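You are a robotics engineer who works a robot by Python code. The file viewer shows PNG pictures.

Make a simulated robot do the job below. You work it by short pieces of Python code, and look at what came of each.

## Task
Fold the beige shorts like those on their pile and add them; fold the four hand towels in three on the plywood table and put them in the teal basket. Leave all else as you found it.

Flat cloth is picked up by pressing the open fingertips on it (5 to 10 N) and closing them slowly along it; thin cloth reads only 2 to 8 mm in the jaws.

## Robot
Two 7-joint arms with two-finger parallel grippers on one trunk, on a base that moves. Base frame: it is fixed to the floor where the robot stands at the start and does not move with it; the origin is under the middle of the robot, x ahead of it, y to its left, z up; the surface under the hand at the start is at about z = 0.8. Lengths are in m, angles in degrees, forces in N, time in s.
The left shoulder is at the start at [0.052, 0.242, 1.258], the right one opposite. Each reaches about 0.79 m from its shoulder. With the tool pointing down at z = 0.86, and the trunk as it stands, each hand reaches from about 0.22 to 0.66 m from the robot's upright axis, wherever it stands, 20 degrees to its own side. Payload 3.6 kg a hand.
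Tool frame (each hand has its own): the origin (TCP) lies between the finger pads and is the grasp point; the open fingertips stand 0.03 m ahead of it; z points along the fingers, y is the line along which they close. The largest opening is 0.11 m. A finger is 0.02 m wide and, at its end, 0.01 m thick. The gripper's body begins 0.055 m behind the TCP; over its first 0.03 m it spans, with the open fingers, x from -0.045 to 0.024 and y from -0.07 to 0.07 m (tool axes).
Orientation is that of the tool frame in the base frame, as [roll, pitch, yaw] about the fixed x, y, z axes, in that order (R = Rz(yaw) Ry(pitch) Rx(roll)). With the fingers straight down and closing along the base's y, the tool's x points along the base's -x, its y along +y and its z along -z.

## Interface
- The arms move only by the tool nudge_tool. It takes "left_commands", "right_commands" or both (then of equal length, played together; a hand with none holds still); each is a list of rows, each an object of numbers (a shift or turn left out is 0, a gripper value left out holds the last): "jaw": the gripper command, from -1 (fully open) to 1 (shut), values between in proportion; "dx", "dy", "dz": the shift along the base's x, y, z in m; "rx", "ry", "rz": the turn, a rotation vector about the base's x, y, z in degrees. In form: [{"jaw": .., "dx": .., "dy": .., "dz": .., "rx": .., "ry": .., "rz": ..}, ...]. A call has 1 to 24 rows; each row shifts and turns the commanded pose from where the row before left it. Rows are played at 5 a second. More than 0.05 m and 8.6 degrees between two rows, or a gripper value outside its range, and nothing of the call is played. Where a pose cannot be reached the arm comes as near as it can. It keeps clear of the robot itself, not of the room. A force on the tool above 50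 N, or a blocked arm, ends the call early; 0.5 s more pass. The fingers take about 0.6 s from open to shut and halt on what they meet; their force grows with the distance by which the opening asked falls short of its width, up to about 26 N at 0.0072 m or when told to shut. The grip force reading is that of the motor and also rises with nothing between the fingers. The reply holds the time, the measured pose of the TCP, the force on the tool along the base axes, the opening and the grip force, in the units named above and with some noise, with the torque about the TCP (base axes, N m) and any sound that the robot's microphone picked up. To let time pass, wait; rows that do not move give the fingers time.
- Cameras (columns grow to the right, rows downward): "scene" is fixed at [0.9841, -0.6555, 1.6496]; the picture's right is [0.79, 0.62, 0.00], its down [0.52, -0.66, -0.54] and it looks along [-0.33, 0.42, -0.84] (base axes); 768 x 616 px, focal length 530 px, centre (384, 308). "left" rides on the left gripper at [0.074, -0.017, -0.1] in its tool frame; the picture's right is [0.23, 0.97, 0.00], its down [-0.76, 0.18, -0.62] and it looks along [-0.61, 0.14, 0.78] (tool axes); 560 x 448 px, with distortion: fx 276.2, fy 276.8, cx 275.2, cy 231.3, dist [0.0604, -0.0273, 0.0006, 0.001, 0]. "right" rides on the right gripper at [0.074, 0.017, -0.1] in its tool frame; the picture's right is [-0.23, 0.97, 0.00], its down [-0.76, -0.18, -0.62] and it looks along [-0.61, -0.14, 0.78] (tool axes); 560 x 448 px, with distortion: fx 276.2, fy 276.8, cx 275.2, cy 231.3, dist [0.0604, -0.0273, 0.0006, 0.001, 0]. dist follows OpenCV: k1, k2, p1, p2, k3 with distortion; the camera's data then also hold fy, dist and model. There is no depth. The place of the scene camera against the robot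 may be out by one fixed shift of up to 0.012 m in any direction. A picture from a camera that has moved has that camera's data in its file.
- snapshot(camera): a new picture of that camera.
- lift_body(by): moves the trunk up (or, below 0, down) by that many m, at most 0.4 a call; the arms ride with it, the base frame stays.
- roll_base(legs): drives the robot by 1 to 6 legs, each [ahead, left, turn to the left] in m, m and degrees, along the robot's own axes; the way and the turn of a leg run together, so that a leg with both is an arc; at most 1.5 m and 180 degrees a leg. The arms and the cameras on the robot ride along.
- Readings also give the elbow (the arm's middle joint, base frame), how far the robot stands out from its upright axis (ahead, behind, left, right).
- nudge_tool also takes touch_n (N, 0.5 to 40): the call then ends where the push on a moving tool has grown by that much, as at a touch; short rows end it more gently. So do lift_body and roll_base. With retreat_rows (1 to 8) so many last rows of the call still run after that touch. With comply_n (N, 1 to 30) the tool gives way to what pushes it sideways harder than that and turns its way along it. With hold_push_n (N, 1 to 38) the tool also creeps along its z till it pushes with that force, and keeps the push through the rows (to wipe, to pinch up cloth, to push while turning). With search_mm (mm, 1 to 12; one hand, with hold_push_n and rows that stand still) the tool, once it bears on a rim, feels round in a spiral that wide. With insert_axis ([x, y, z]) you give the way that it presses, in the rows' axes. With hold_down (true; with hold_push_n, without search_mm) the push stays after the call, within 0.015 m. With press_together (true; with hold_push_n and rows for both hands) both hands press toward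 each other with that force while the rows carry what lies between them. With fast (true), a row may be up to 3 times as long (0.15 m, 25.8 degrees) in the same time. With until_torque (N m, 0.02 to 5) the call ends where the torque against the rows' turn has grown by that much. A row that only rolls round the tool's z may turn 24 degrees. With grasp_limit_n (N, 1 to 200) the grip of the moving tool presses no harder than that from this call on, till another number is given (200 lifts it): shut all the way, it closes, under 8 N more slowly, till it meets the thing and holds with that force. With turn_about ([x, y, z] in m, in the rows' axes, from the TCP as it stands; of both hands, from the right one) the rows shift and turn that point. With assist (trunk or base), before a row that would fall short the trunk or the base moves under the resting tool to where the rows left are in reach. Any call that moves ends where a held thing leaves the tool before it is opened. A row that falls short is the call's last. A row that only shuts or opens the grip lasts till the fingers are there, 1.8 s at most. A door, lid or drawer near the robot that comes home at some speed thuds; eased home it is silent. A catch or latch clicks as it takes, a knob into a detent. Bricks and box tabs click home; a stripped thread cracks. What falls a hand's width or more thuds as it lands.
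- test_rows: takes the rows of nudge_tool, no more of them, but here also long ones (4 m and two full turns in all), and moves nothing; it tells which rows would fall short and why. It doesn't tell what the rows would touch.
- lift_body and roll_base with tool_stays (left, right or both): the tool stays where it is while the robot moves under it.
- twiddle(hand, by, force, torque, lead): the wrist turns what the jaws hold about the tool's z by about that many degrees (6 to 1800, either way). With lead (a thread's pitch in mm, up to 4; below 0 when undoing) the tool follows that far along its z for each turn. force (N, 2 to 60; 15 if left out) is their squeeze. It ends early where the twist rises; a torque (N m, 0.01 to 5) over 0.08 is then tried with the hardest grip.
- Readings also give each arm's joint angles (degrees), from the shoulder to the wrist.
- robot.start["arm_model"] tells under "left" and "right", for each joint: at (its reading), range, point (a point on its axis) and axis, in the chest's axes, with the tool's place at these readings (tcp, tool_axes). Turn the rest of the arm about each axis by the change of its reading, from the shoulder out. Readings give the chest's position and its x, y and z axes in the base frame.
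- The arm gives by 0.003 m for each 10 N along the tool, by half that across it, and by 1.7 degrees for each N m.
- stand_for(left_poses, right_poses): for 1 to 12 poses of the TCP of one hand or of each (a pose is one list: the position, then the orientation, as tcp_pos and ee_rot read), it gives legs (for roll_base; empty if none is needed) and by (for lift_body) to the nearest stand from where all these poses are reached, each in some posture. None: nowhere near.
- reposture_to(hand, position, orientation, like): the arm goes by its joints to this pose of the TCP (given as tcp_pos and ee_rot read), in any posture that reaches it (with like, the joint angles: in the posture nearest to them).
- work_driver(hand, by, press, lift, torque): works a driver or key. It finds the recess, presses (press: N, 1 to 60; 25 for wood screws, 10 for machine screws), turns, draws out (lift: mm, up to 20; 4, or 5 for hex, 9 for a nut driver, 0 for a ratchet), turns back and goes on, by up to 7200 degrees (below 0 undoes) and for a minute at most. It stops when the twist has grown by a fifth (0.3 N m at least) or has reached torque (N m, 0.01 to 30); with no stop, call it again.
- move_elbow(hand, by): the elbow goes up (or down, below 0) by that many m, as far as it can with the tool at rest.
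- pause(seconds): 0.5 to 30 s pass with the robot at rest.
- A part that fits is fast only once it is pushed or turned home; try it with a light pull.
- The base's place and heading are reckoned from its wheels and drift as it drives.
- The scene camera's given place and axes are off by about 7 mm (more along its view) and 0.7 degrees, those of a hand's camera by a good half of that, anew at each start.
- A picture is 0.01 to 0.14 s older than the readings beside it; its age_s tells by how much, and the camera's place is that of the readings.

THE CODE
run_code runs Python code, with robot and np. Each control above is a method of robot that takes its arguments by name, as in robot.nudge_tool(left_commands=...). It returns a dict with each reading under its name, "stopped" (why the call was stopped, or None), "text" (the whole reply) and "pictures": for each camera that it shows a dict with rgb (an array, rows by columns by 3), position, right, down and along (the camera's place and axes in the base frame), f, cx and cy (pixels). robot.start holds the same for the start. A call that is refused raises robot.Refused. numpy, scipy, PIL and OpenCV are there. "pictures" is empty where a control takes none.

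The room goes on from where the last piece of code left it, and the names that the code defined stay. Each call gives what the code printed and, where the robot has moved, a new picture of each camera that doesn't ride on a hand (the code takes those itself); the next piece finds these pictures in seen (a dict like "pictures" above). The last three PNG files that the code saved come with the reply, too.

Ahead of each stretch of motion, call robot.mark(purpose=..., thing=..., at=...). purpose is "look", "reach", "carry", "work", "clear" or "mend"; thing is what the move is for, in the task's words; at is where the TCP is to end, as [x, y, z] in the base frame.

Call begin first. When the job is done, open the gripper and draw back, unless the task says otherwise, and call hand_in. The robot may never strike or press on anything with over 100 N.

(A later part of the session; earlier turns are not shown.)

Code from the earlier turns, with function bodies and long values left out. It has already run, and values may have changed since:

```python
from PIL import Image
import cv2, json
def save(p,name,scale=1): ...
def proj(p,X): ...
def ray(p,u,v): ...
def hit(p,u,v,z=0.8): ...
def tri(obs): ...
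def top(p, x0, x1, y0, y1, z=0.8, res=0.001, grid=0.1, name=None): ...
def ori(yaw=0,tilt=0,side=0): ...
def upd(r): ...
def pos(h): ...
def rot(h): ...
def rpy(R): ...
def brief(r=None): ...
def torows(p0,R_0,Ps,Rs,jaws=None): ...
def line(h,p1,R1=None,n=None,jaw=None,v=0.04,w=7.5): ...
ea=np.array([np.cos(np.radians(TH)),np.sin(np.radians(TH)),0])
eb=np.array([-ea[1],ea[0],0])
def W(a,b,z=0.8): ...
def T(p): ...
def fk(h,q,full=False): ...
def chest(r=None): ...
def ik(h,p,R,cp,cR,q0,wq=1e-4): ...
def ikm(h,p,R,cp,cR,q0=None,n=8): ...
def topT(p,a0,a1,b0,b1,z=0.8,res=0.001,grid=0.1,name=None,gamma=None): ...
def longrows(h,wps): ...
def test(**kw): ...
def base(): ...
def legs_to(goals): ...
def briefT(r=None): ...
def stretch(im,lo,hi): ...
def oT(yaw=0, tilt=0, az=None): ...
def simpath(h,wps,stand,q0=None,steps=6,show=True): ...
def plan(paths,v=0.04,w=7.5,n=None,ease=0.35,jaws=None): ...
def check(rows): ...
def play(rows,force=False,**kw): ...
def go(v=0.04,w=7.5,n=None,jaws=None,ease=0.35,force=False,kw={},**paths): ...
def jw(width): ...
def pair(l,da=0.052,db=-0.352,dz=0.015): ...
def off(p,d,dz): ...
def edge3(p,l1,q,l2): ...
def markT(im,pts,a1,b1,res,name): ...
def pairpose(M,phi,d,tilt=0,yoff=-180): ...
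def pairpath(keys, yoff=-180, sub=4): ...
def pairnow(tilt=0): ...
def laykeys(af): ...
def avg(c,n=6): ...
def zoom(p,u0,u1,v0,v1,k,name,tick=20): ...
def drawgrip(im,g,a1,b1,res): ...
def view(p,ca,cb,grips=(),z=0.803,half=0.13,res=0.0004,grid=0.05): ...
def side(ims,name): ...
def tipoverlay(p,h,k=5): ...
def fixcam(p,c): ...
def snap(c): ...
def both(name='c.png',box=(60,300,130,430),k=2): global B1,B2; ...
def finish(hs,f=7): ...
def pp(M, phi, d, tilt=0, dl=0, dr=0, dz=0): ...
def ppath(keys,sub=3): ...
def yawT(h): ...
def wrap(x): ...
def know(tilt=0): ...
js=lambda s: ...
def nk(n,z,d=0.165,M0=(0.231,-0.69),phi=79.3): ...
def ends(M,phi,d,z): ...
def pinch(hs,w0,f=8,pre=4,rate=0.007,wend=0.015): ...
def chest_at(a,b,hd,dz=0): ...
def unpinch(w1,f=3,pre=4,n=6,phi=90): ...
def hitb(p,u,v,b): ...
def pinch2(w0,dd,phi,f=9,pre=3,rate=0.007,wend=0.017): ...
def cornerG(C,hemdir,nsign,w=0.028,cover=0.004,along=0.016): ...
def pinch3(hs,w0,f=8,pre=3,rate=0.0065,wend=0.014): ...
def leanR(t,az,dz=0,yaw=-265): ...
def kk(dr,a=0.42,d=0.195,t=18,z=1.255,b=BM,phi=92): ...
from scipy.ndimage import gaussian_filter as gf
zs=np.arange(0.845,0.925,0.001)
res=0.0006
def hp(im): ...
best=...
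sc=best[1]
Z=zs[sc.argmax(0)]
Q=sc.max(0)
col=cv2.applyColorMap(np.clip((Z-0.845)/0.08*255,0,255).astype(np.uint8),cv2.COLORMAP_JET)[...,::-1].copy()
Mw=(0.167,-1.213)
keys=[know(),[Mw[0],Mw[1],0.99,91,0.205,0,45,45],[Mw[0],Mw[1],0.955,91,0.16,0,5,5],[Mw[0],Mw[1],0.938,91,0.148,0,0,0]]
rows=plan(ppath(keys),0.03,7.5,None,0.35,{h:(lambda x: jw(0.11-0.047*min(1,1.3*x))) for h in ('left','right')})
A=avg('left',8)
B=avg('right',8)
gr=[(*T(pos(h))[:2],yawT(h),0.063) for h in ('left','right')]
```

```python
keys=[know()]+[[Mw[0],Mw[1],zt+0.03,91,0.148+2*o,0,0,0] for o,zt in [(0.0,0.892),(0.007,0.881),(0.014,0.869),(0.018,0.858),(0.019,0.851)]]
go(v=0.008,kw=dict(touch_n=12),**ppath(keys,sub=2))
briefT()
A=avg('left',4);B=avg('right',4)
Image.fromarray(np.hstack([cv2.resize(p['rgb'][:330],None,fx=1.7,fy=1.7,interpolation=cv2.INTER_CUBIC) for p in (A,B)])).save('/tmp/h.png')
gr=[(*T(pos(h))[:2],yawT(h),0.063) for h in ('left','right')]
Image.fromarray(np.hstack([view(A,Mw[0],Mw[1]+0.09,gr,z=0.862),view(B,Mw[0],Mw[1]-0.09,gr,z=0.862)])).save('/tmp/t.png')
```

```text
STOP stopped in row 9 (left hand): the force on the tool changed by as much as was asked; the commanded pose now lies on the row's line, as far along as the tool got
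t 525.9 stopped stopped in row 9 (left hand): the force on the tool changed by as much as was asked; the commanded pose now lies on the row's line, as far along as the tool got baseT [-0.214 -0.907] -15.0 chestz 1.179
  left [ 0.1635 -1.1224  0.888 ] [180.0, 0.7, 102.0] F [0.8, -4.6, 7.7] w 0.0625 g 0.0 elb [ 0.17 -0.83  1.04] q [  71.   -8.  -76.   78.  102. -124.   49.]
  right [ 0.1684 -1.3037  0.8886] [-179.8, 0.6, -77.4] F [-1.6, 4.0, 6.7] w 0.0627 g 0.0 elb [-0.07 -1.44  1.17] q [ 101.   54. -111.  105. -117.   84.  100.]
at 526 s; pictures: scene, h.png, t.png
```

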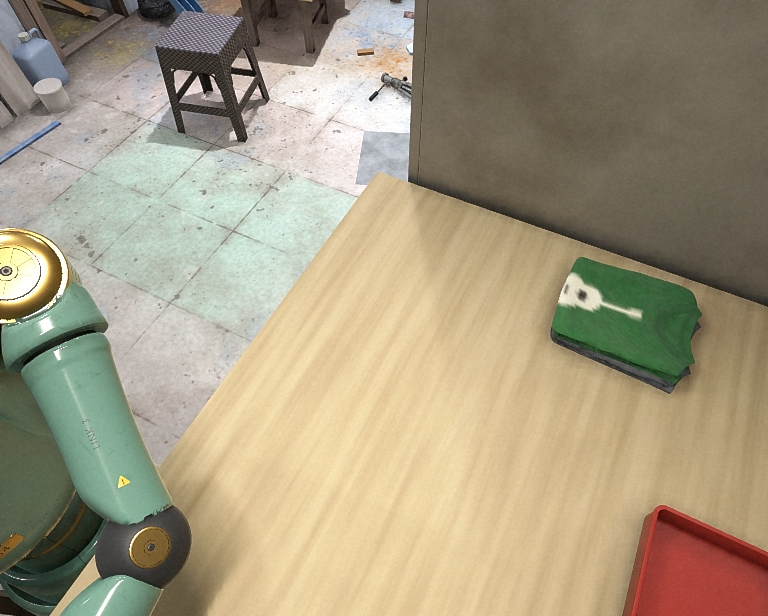

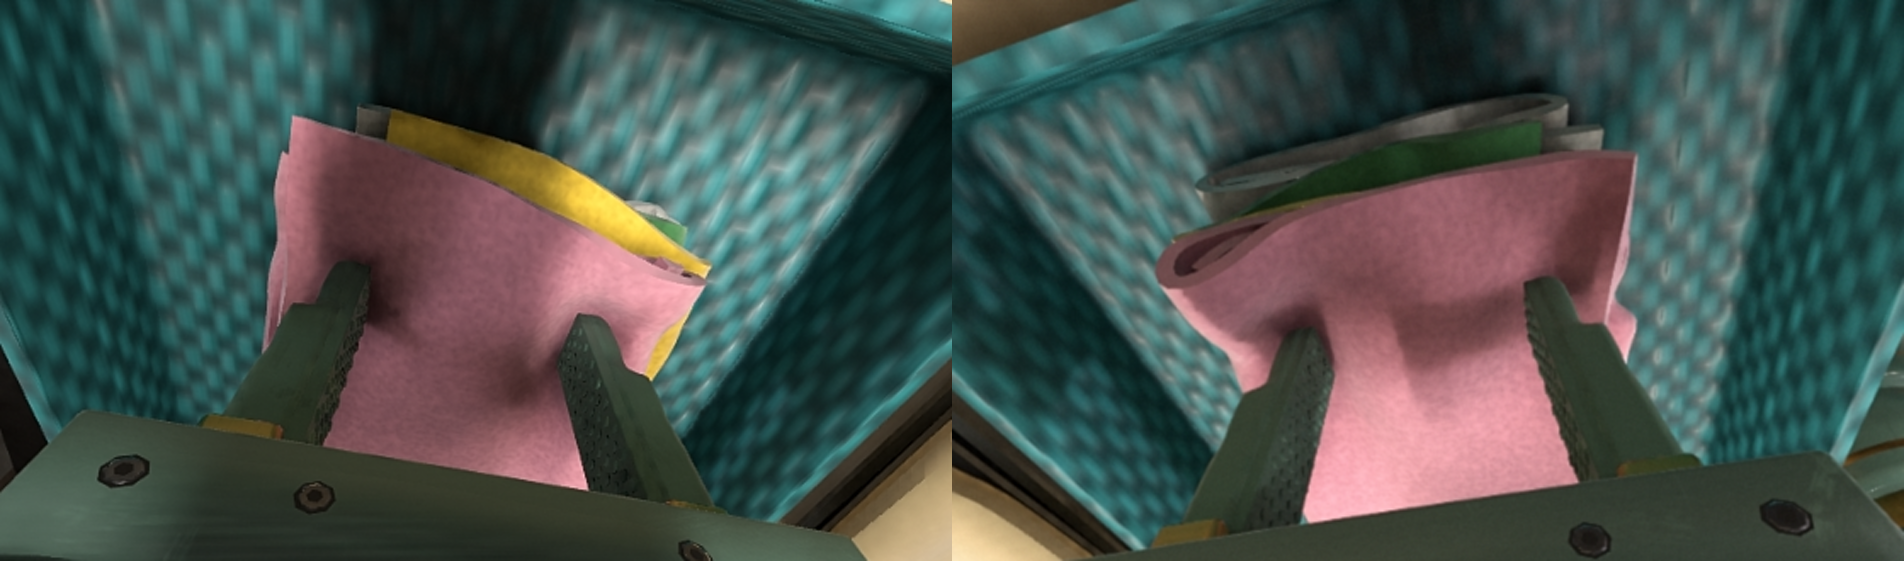

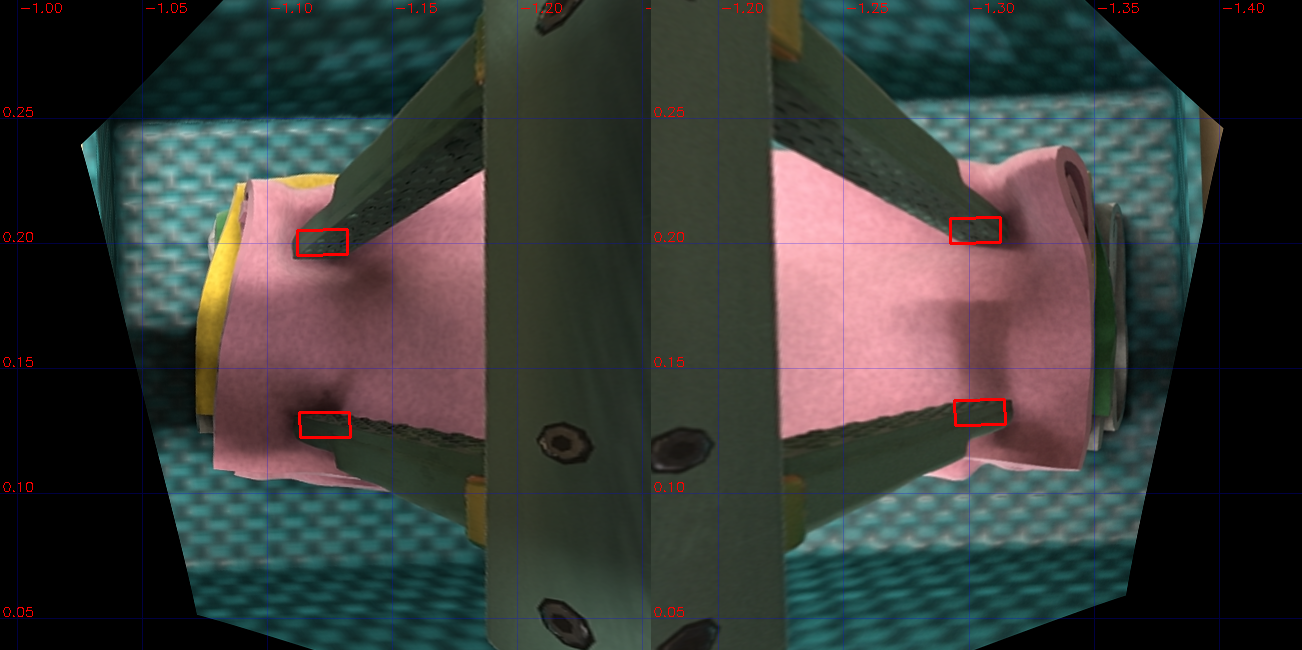

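```python
robot.mark(purpose='clear',thing='hand towels in the teal basket',at=[float(x) for x in W(Mw[0],Mw[1],1.03)])
keys=[know(),[Mw[0],Mw[1],0.93,91,0.184,0,0,0],[Mw[0]-0.01,Mw[1],1.03,91,0.21,0,0,0]]
go(v=0.028,jaws={h:(lambda x: jw(0.063+0.047*np.clip((x-0.3)/0.7,0,1))) for h in ('left','right')},**ppath(keys))
briefT()
A=avg('left',16);B=avg('right',16)
Image.fromarray(np.hstack([cv2.resize(p['rgb'][:380],None,fx=1.7,fy=1.7,interpolation=cv2.INTER_CUBIC) for p in (A,B)])).save('/tmp/h.png')
Image.fromarray(np.hstack([topT(p,0.0,0.34,-1.42,-1.0,z=0.868,res=0.0005,grid=0.05) for p in (A,B)])).save('/tmp/t.png')
sc=np.array([gf(hp(topT(A,0.09,0.25,-1.37,-1.06,z=z,res=res,grid=0))*hp(topT(B,0.09,0.25,-1.37,-1.06,z=z,res=res,grid=0)),9) for z in zs])
Z=zs[sc.argmax(0)]; Q=sc.max(0)
col=cv2.applyColorMap(np.clip((Z-0.845)/0.08*255,0,255).astype(np.uint8),cv2.COLORMAP_JET)[...,::-1].copy(); col[Q<0.3]=0
Image.fromarray(cv2.resize(col,None,fx=2,fy=2,interpolation=cv2.INTER_NEAREST)).save('/tmp/z.png')
for a in (0.21,0.19,0.17,0.15,0.13):
    r=int((0.25-a)/res); print(a,[(float(round(Z[r,c],3)) if Q[r,c]>0.3 else None) for c in range(25,510,25)])
```

```text
t 528.3 stopped None baseT [-0.214 -0.907] -15.0 chestz 1.1796
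  left [ 0.1562 -1.1068  1.0276] [-179.9, -0.6, 102.2] F [0.1, -0.5, -0.1] w 0.11 g 0.1 elb [ 0.2  -0.83  1.15] q [  92.   -6.  -76.   86.  131. -133.   65.]
  right [ 0.1592 -1.32    1.0264] [-180.0, -0.8, -78.4] F [-0.7, 0.1, 0.0] w 0.1098 g 0.0 elb [-0.1  -1.45  1.23] q [ 119.   58. -108.  108. -114.  104.   90.]
0.21 [None, 0.87, None, None, 0.866, 0.873, None, None, None, None, None, None, None, None, None, None, None, 0.845, None, None]
0.19 [0.863, 0.878, None, None, None, None, None, 0.873, None, None, None, 0.845, None, 0.851, None, None, None, 0.847, None, None]
0.17 [0.859, 0.874, None, None, None, None, None, None, None, None, None, 0.845, 0.885, None, 0.892, None, None, 0.848, None, None]
0.15 [0.858, 0.873, 0.884, None, None, None, None, None, None, None, 0.912, None, None, 0.902, None, None, None, 0.851, None, 0.865]
0.13 [0.86, 0.873, None, None, None, None, None, None, None, None, None, None, None, None, None, 0.881, None, 0.853, None, None]
at 528 s; pictures: scene, h.png, t.png, z.png
```

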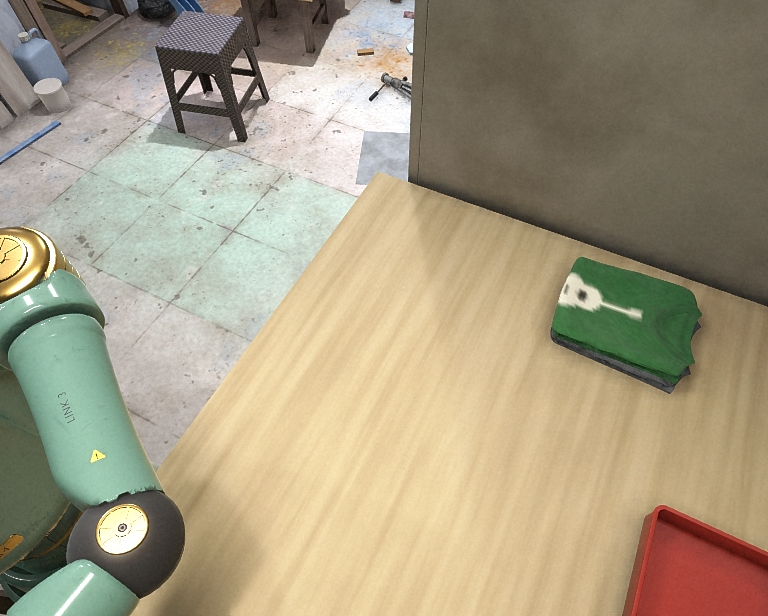

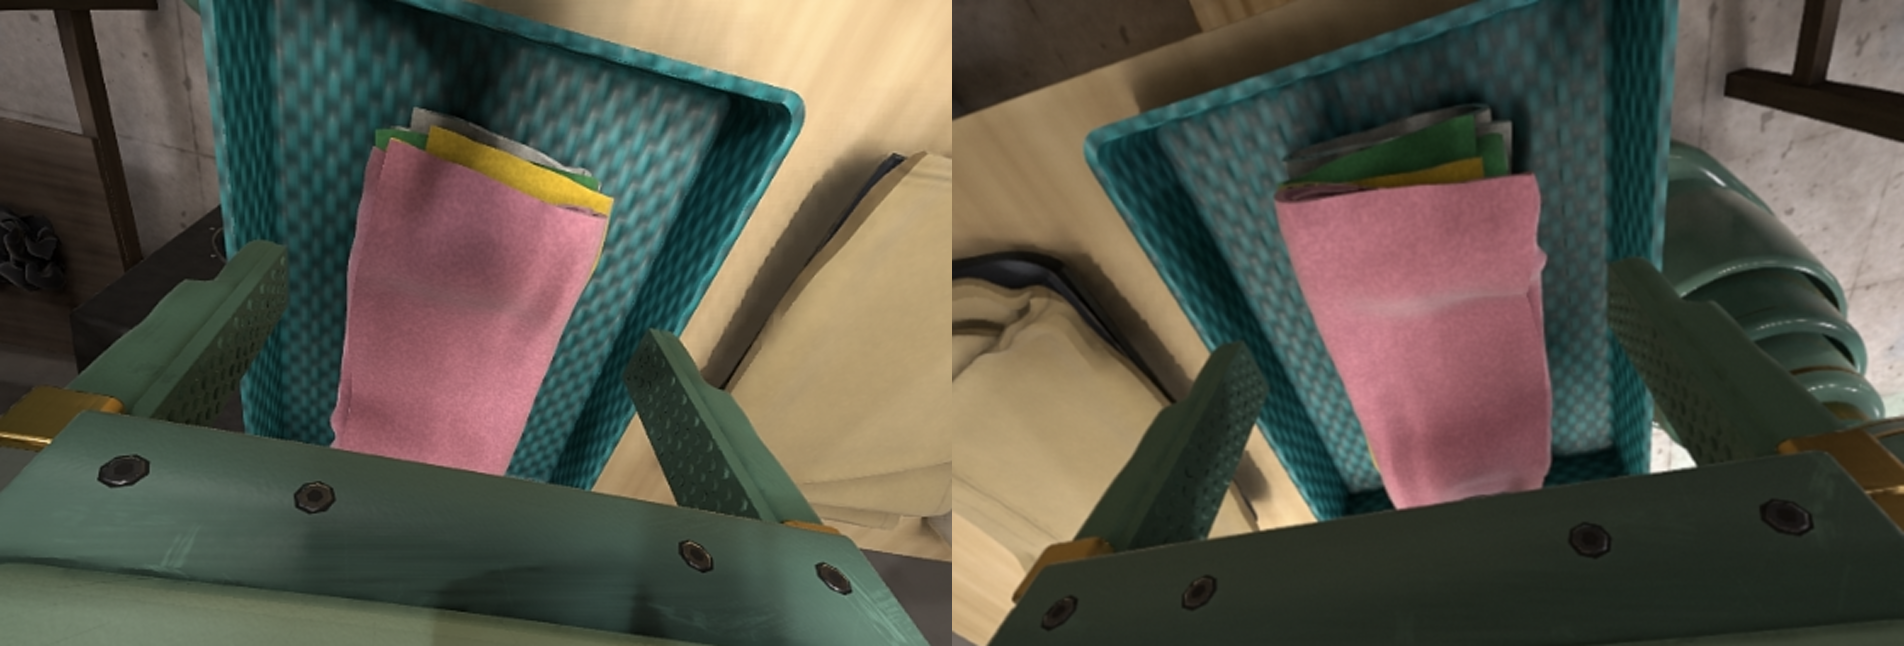

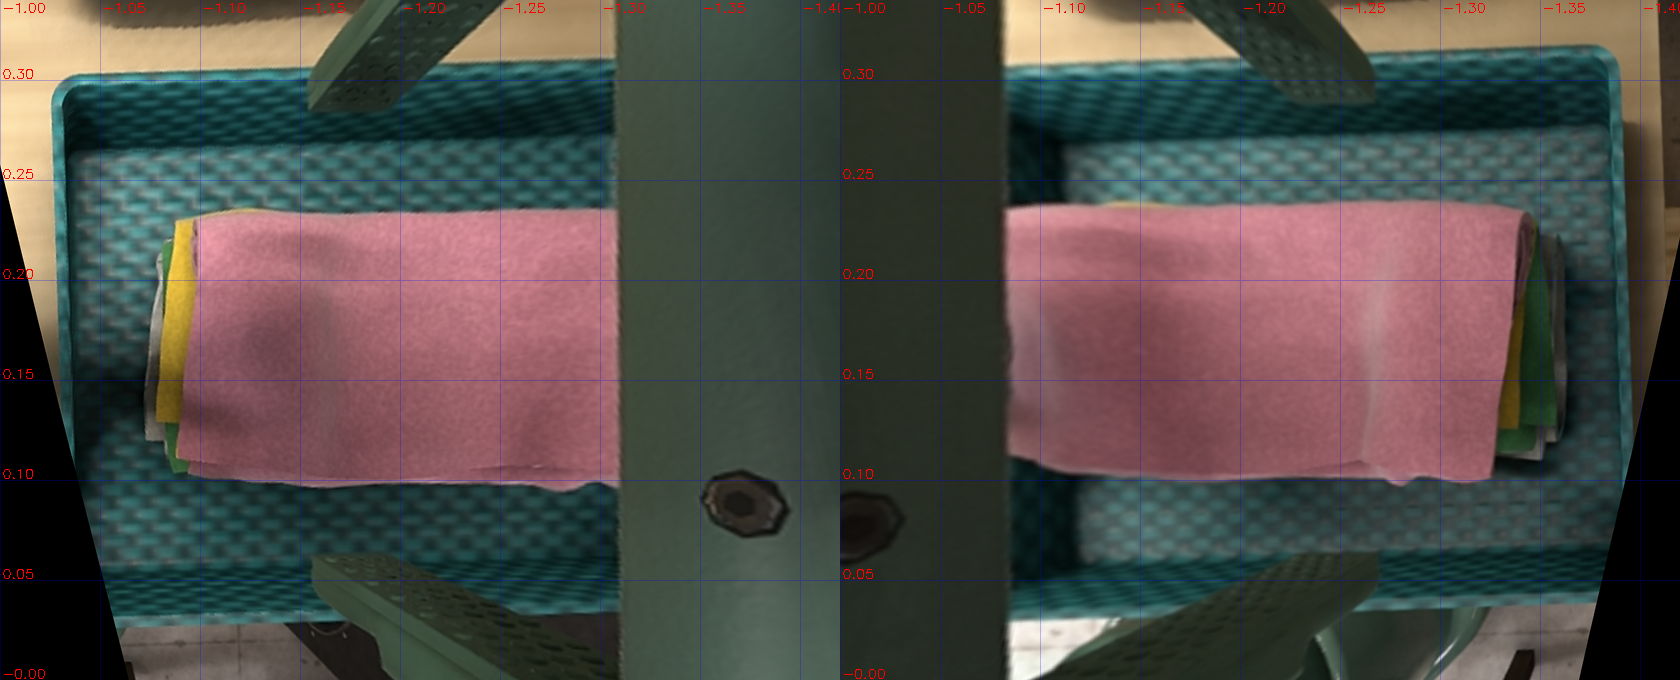

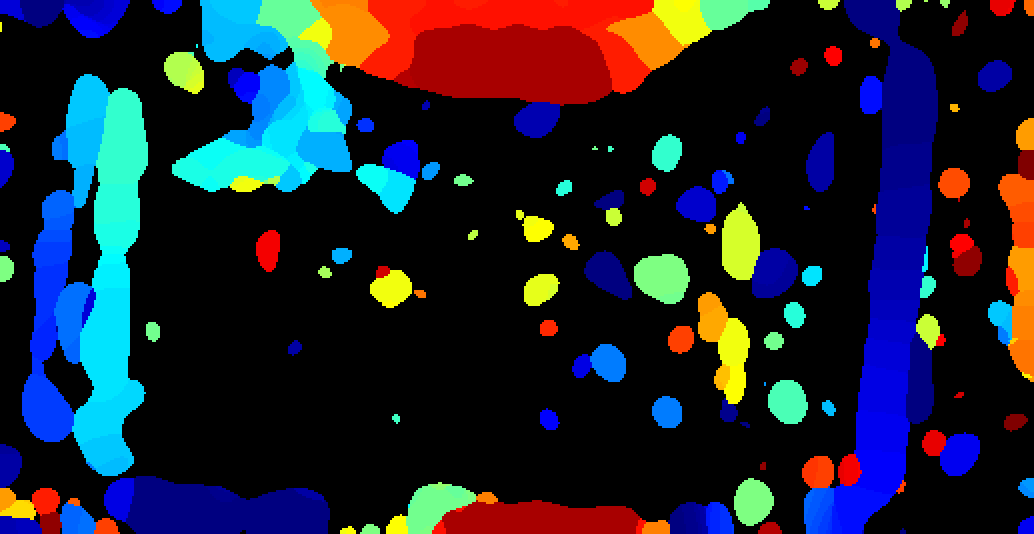

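```python
best=None
for da in (-0.006,-0.005,-0.004,-0.003,-0.002,0.002,0.004):
    Bq=dict(B); Bq['position']=np.array(B['position'])+da*ea
    sc=np.array([gf(hp(topT(A,0.09,0.25,-1.37,-1.06,z=z,res=res,grid=0))*hp(topT(Bq,0.09,0.25,-1.37,-1.06,z=z,res=res,grid=0)),9) for z in zs])
    m=sc.max(0)[60:220,100:380].mean(); print(da,round(m,3))
    if best is None or m>best[0]: best=(m,sc)
sc=best[1]; Z=zs[sc.argmax(0)]; Q=sc.max(0)
col=cv2.applyColorMap(np.clip((Z-0.845)/0.08*255,0,255).astype(np.uint8),cv2.COLORMAP_JET)[...,::-1].copy(); col[Q<0.3]=0
Image.fromarray(cv2.resize(col,None,fx=2,fy=2,interpolation=cv2.INTER_NEAREST)).save('/tmp/z.png')
print([round(-1.06-c*res,3) for c in range(25,510,25)])
for a in (0.21,0.19,0.17,0.15,0.13):
    r=int((0.25-a)/res); print(a,[(float(round(Z[r,c],3)) if Q[r,c]>0.3 else None) for c in range(25,510,25)])
```

```text
-0.006 0.245
-0.005 0.266
-0.004 0.411
-0.003 0.472
-0.002 0.336
0.002 0.25
0.004 0.24
[-1.075, -1.09, -1.105, -1.12, -1.135, -1.15, -1.165, -1.18, -1.195, -1.21, -1.225, -1.24, -1.255, -1.27, -1.285, -1.3, -1.315, -1.33, -1.345, -1.36]
0.21 [None, 0.87, None, 0.87, 0.889, 0.92, 0.925, 0.925, 0.864, 0.864, 0.925, 0.925, 0.866, None, None, None, None, 0.845, None, None]
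0.19 [0.863, 0.878, None, None, 0.89, 0.88, 0.87, 0.862, 0.861, 0.859, 0.859, 0.86, 0.919, None, None, None, None, 0.847, None, None]
0.17 [0.86, None, None, None, 0.89, None, None, 0.861, 0.859, 0.858, 0.858, 0.858, 0.859, None, 0.892, None, None, 0.848, None, None]
0.15 [0.858, 0.873, None, None, 0.887, 0.886, None, 0.861, 0.859, 0.858, 0.858, 0.858, 0.859, 0.87, None, 0.878, None, 0.851, None, 0.877]
0.13 [0.86, 0.873, None, 0.883, 0.883, 0.882, None, 0.861, 0.859, 0.859, 0.859, 0.858, None, None, None, 0.881, None, 0.853, None, None]
at 528 s; pictures: z.png
```

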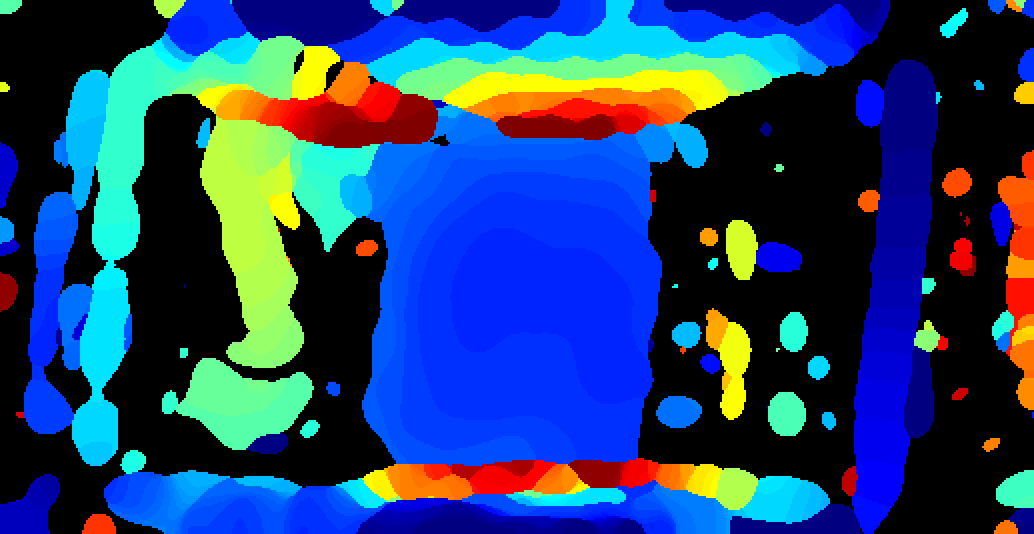

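```python
Mw=(0.168,-1.214)
robot.mark(purpose='work',thing='press the pinch ridges of the hand towels flat',at=[float(x) for x in W(Mw[0],Mw[1],0.878)])
keys=[know(),[Mw[0],Mw[1],0.96,91,0.156,0,0,0],[Mw[0],Mw[1],0.927,91,0.147,0,0,0]]
go(v=0.028,jaws={h:(lambda x: jw(0.11-0.094*min(1,1.3*x))) for h in ('left','right')},**ppath(keys))
keys=[know()]+[[Mw[0],Mw[1],zt+0.03,91,0.147+2*o,0,0,0] for o,zt in [(0.001,0.888),(0.006,0.878),(0.011,0.867),(0.013,0.856),(0.0135,0.846),(0.0135,0.838)]]
go(v=0.008,kw=dict(touch_n=22),**ppath(keys,sub=2))
briefT()
A=avg('left',4);B=avg('right',4)
Image.fromarray(np.hstack([cv2.resize(p['rgb'][:330],None,fx=1.7,fy=1.7,interpolation=cv2.INTER_CUBIC) for p in (A,B)])).save('/tmp/h.png')
```

```text
t 532.6 stopped None baseT [-0.214 -0.907] -15.0 chestz 1.1792
  left [ 0.1642 -1.1289  0.8775] [179.6, 0.6, 102.1] F [0.8, -5.2, 19.7] w 0.0161 g 0.0 elb [ 0.16 -0.84  1.04] q [  70.  -10.  -76.   75.   99. -122.   47.]
  right [ 0.1692 -1.2991  0.8775] [-179.4, 0.4, -77.6] F [-1.7, 4.9, 19.4] w 0.0158 g 0.2 elb [-0.07 -1.44  1.17] q [  99.   53. -110.  104. -119.   82.  102.]
at 533 s; pictures: scene, h.png
```

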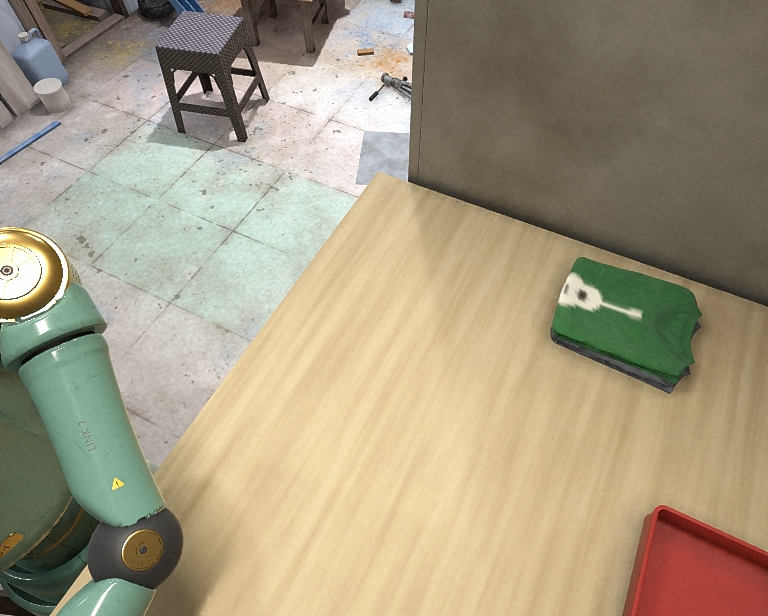

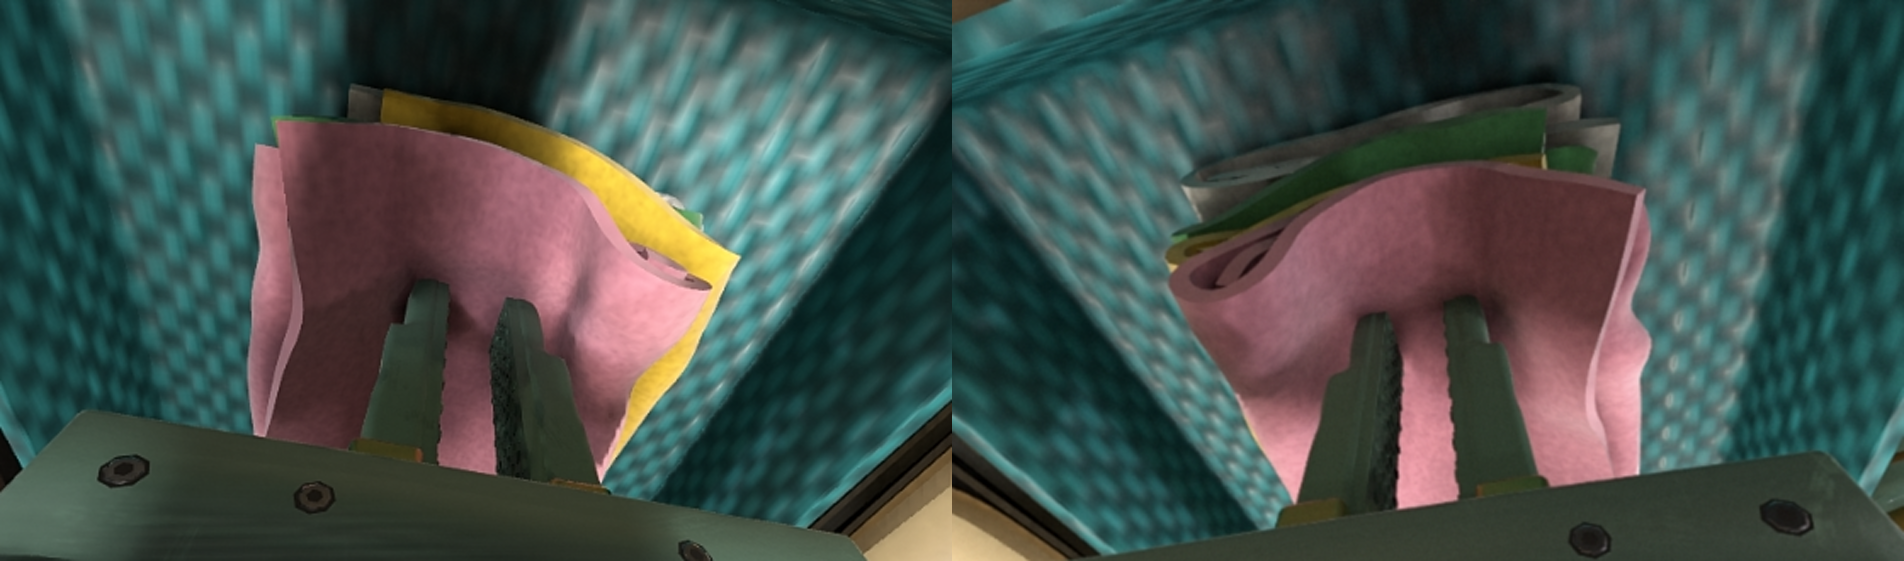

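```python
upd(robot.pause(seconds=3))
robot.mark(purpose='clear',thing='hand towels in the teal basket',at=[float(x) for x in W(Mw[0]-0.01,Mw[1],1.03)])
keys=[know(),[Mw[0]-0.001,Mw[1],0.93,91,0.174,0,0,0],[Mw[0]-0.01,Mw[1],1.03,91,0.21,0,0,0]]
go(v=0.024,jaws={h:(lambda x: jw(0.016+0.094*np.clip((x-0.35)/0.65,0,1))) for h in ('left','right')},**ppath(keys))
briefT()
def heights():
    global A,B
    A=avg('left',16);B=avg('right',16)
    Image.fromarray(np.hstack([cv2.resize(p['rgb'][:380],None,fx=1.7,fy=1.7,interpolation=cv2.INTER_CUBIC) for p in (A,B)])).save('/tmp/h.png')
    Image.fromarray(np.hstack([topT(p,0.0,0.34,-1.42,-1.0,z=0.868,res=0.0005,grid=0.05) for p in (A,B)])).save('/tmp/t.png')
    best=None
    for da in (-0.005,-0.004,-0.003,-0.002,-0.001,0):
        Bq=dict(B); Bq['position']=np.array(B['position'])+da*ea
        sc=np.array([gf(hp(topT(A,0.09,0.25,-1.37,-1.06,z=z,res=res,grid=0))*hp(topT(Bq,0.09,0.25,-1.37,-1.06,z=z,res=res,grid=0)),9) for z in zs])
        m=sc.max(0)[60:220,100:380].mean()
        if best is None or m>best[0]: best=(m,sc,da)
    sc=best[1]; Z=zs[sc.argmax(0)]; Q=sc.max(0); print(best[0],best[2])
    col=cv2.applyColorMap(np.clip((Z-0.845)/0.08*255,0,255).astype(np.uint8),cv2.COLORMAP_JET)[...,::-1].copy(); col[Q<0.3]=0
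    Image.fromarray(cv2.resize(col,None,fx=2,fy=2,interpolation=cv2.INTER_NEAREST)).save('/tmp/z.png')
    print([round(-1.06-c*res,3) for c in range(25,510,25)])
    for a in (0.21,0.19,0.17,0.15,0.13):
        r=int((0.25-a)/res); print(a,[(float(round(Z[r,c],3)) if Q[r,c]>0.3 else None) for c in range(25,510,25)])
heights()
```

```text
t 537.7 stopped None baseT [-0.214 -0.907] -15.0 chestz 1.179
  left [ 0.1579 -1.1081  1.0214] [-179.9, -1.0, 102.4] F [-0.2, -0.3, -0.5] w 0.11 g 0.0 elb [ 0.2  -0.83  1.14] q [  92.   -6.  -76.   85.  131. -133.   65.]
  right [ 0.1603 -1.3218  1.0211] [179.3, -0.5, -78.1] F [-0.4, 0.3, 0.0] w 0.1094 g 0.0 elb [-0.1  -1.45  1.23] q [ 119.   58. -109.  108. -113.  104.   89.]
0.4581100760323568 -0.003
[-1.075, -1.09, -1.105, -1.12, -1.135, -1.15, -1.165, -1.18, -1.195, -1.21, -1.225, -1.24, -1.255, -1.27, -1.285, -1.3, -1.315, -1.33, -1.345, -1.36]
0.21 [None, 0.864, None, 0.869, 0.888, 0.883, 0.922, 0.925, 0.865, 0.864, 0.92, 0.92, 0.865, 0.868, None, None, None, None, 0.886, None]
0.19 [0.858, 0.871, None, None, 0.887, 0.882, 0.87, 0.863, 0.861, 0.86, 0.86, 0.86, None, None, None, None, None, None, 0.913, None]
0.17 [0.857, 0.869, None, None, 0.887, None, None, 0.862, 0.859, 0.858, 0.858, 0.859, None, None, None, 0.851, None, None, None, 0.855]
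0.15 [None, 0.867, 0.878, None, 0.885, 0.884, None, 0.861, 0.859, 0.859, 0.859, 0.858, None, None, None, None, None, None, None, 0.849]
0.13 [0.856, None, None, 0.881, 0.882, None, None, 0.861, 0.859, 0.859, 0.859, 0.858, None, None, None, None, None, 0.845, None, None]
at 538 s; pictures: scene, h.png, t.png, z.png
```

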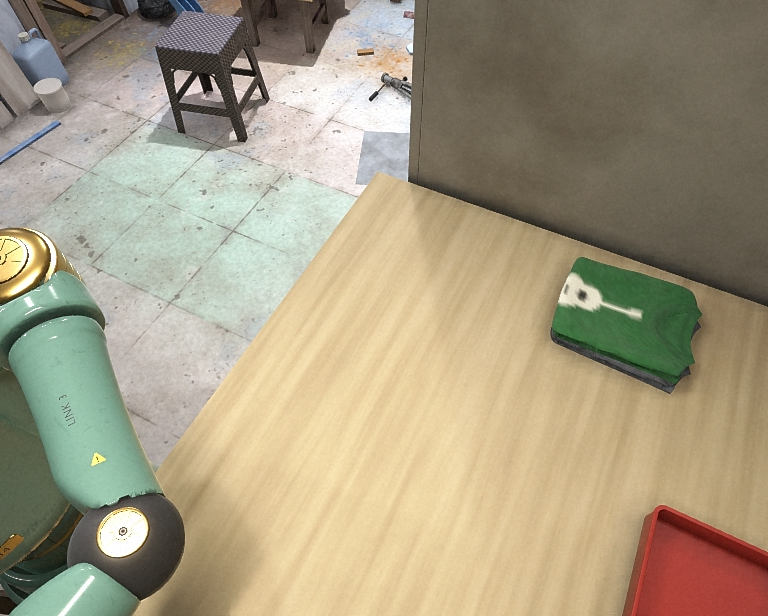

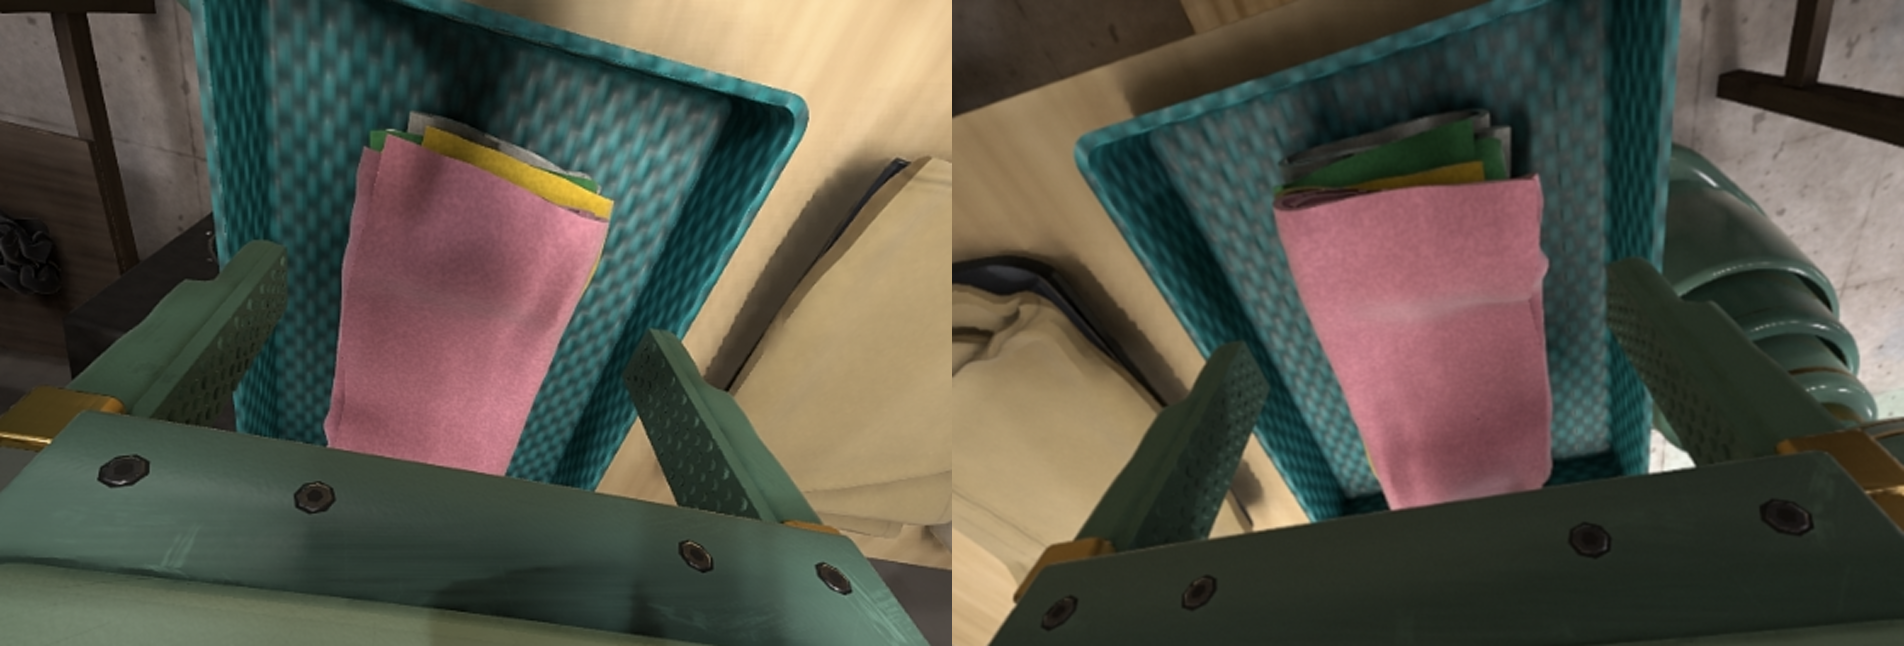

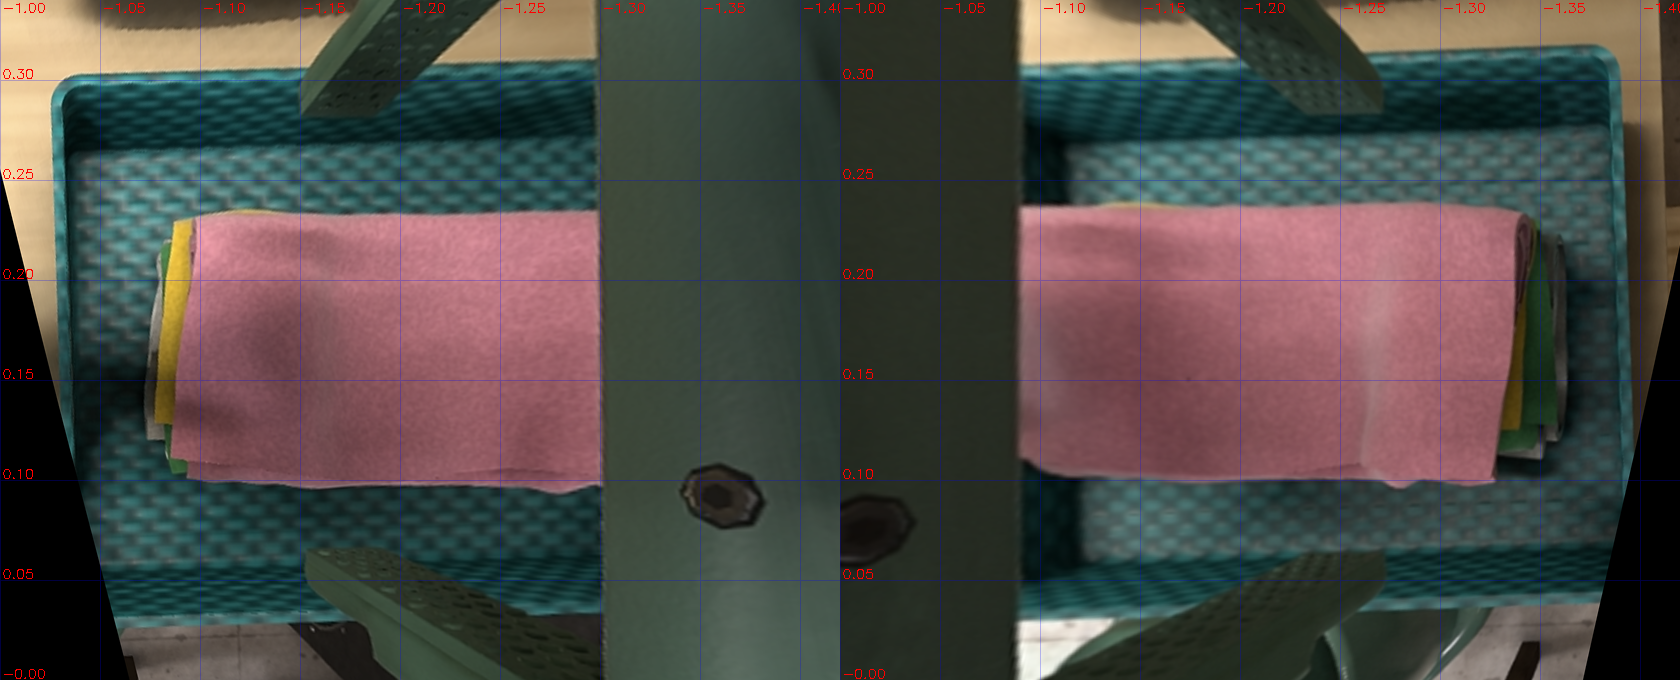

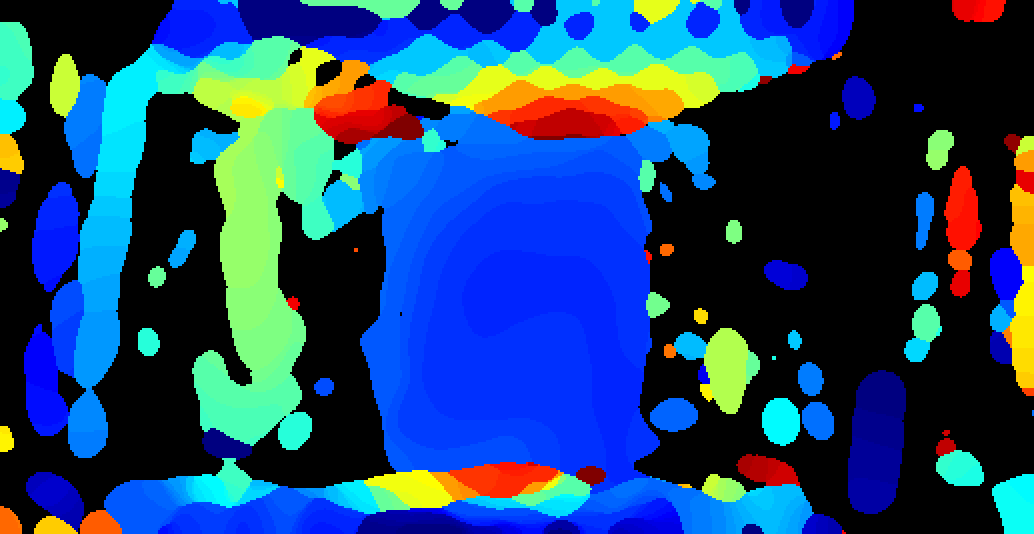

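```python
Image.fromarray(np.hstack([topT(p,0.28,0.72,-1.42,-0.98,z=0.85,res=0.0006,grid=0.05) for p in (A,B)])).save('/tmp/t.png')
keys=[know(),[0.10,-1.19,1.06,88,0.25,0,0,0]]
rows=plan(ppath(keys,sub=1),0.025,7.5,None,0.35,None)
print(len(rows['left']),check(rows))
```

```text
4 every row is in reach
at 538 s; pictures: scene, t.png
```

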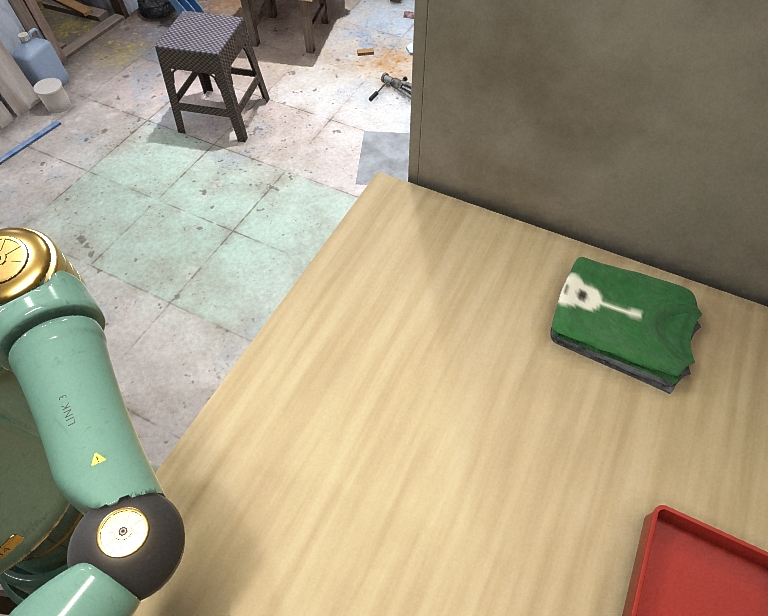

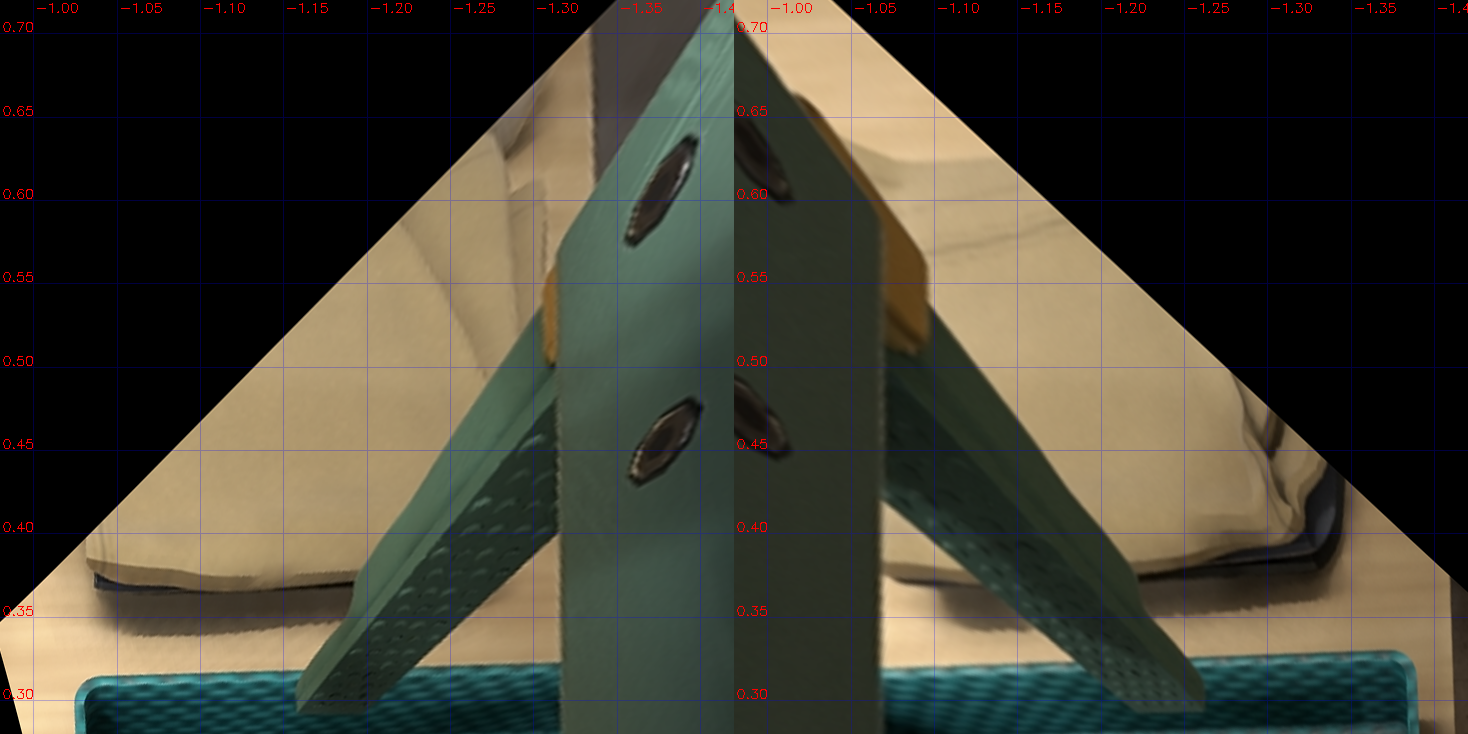

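```python
robot.mark(purpose='clear',thing='teal basket with the hand towels',at=[float(x) for x in W(0.10,-1.19,1.06)])
play(rows)
briefT()
A=avg('left',6);B=avg('right',6)
Image.fromarray(np.hstack([cv2.resize(p['rgb'],None,fx=1.5,fy=1.5,interpolation=cv2.INTER_CUBIC) for p in (A,B)])).save('/tmp/h.png')
```

```text
t 539.0 stopped None baseT [-0.214 -0.907] -15.0 chestz 1.1795
  left [ 0.1049 -1.0643  1.0591] [-179.8, 0.2, 99.5] F [-0.3, -0.2, 0.0] w 0.11 g 0.1 elb [ 0.21 -0.8   1.18] q [  98.   -1.  -76.  103.  140. -131.   74.]
  right [ 0.0951 -1.3146  1.0597] [-179.8, 0.2, -80.6] F [-0.3, 0.0, -0.1] w 0.1094 g 0.1 elb [-0.15 -1.46  1.23] q [ 126.   68. -107.  122. -114.  112.   92.]
at 539 s; pictures: scene, h.png
```

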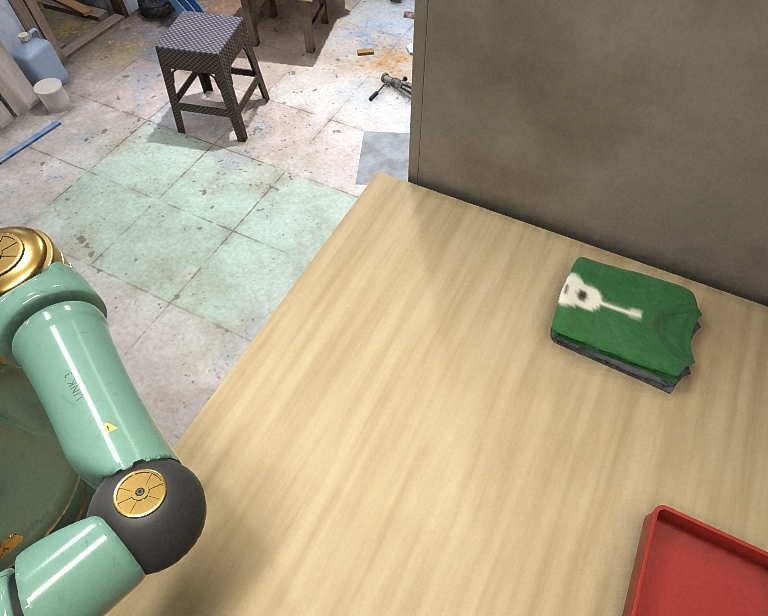

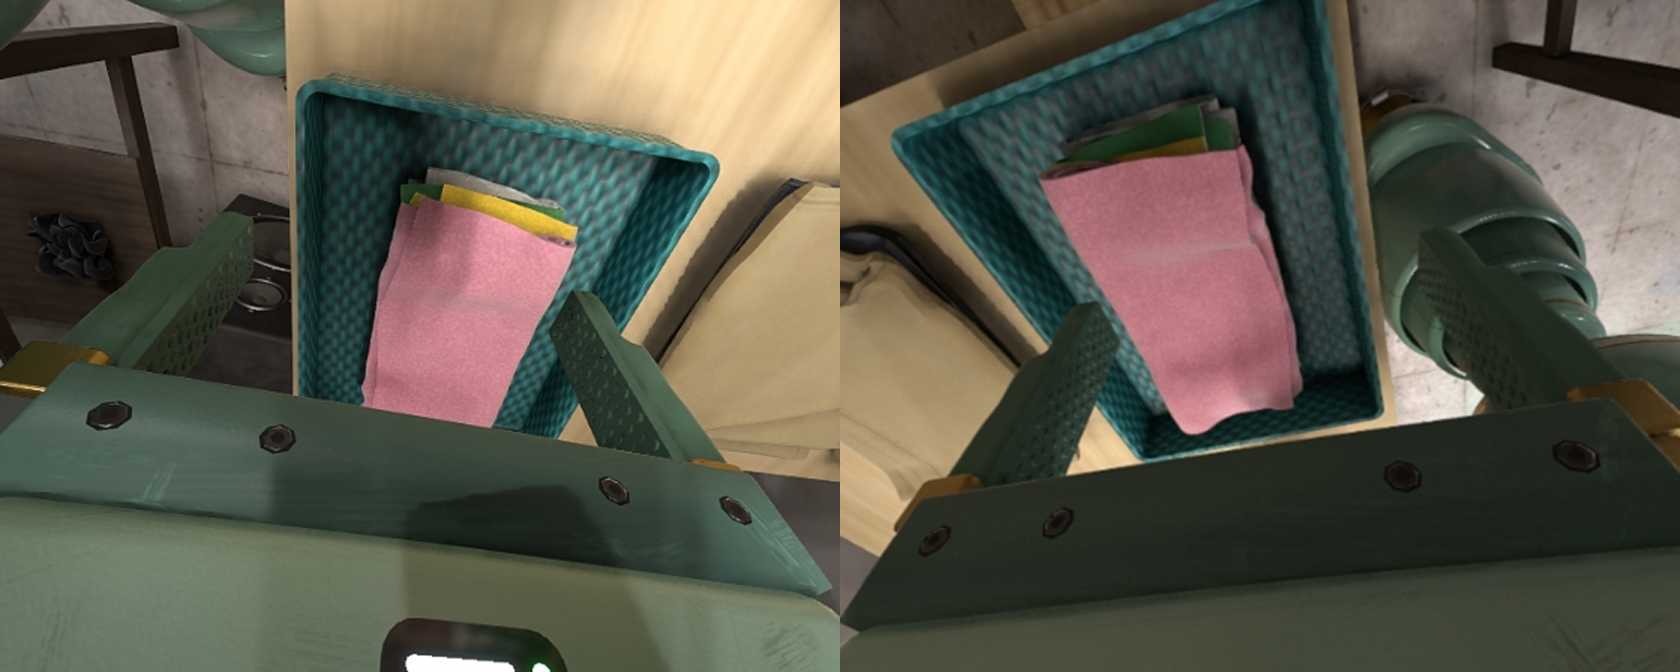

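Request:
hand_in()

```text
Handed in.
```

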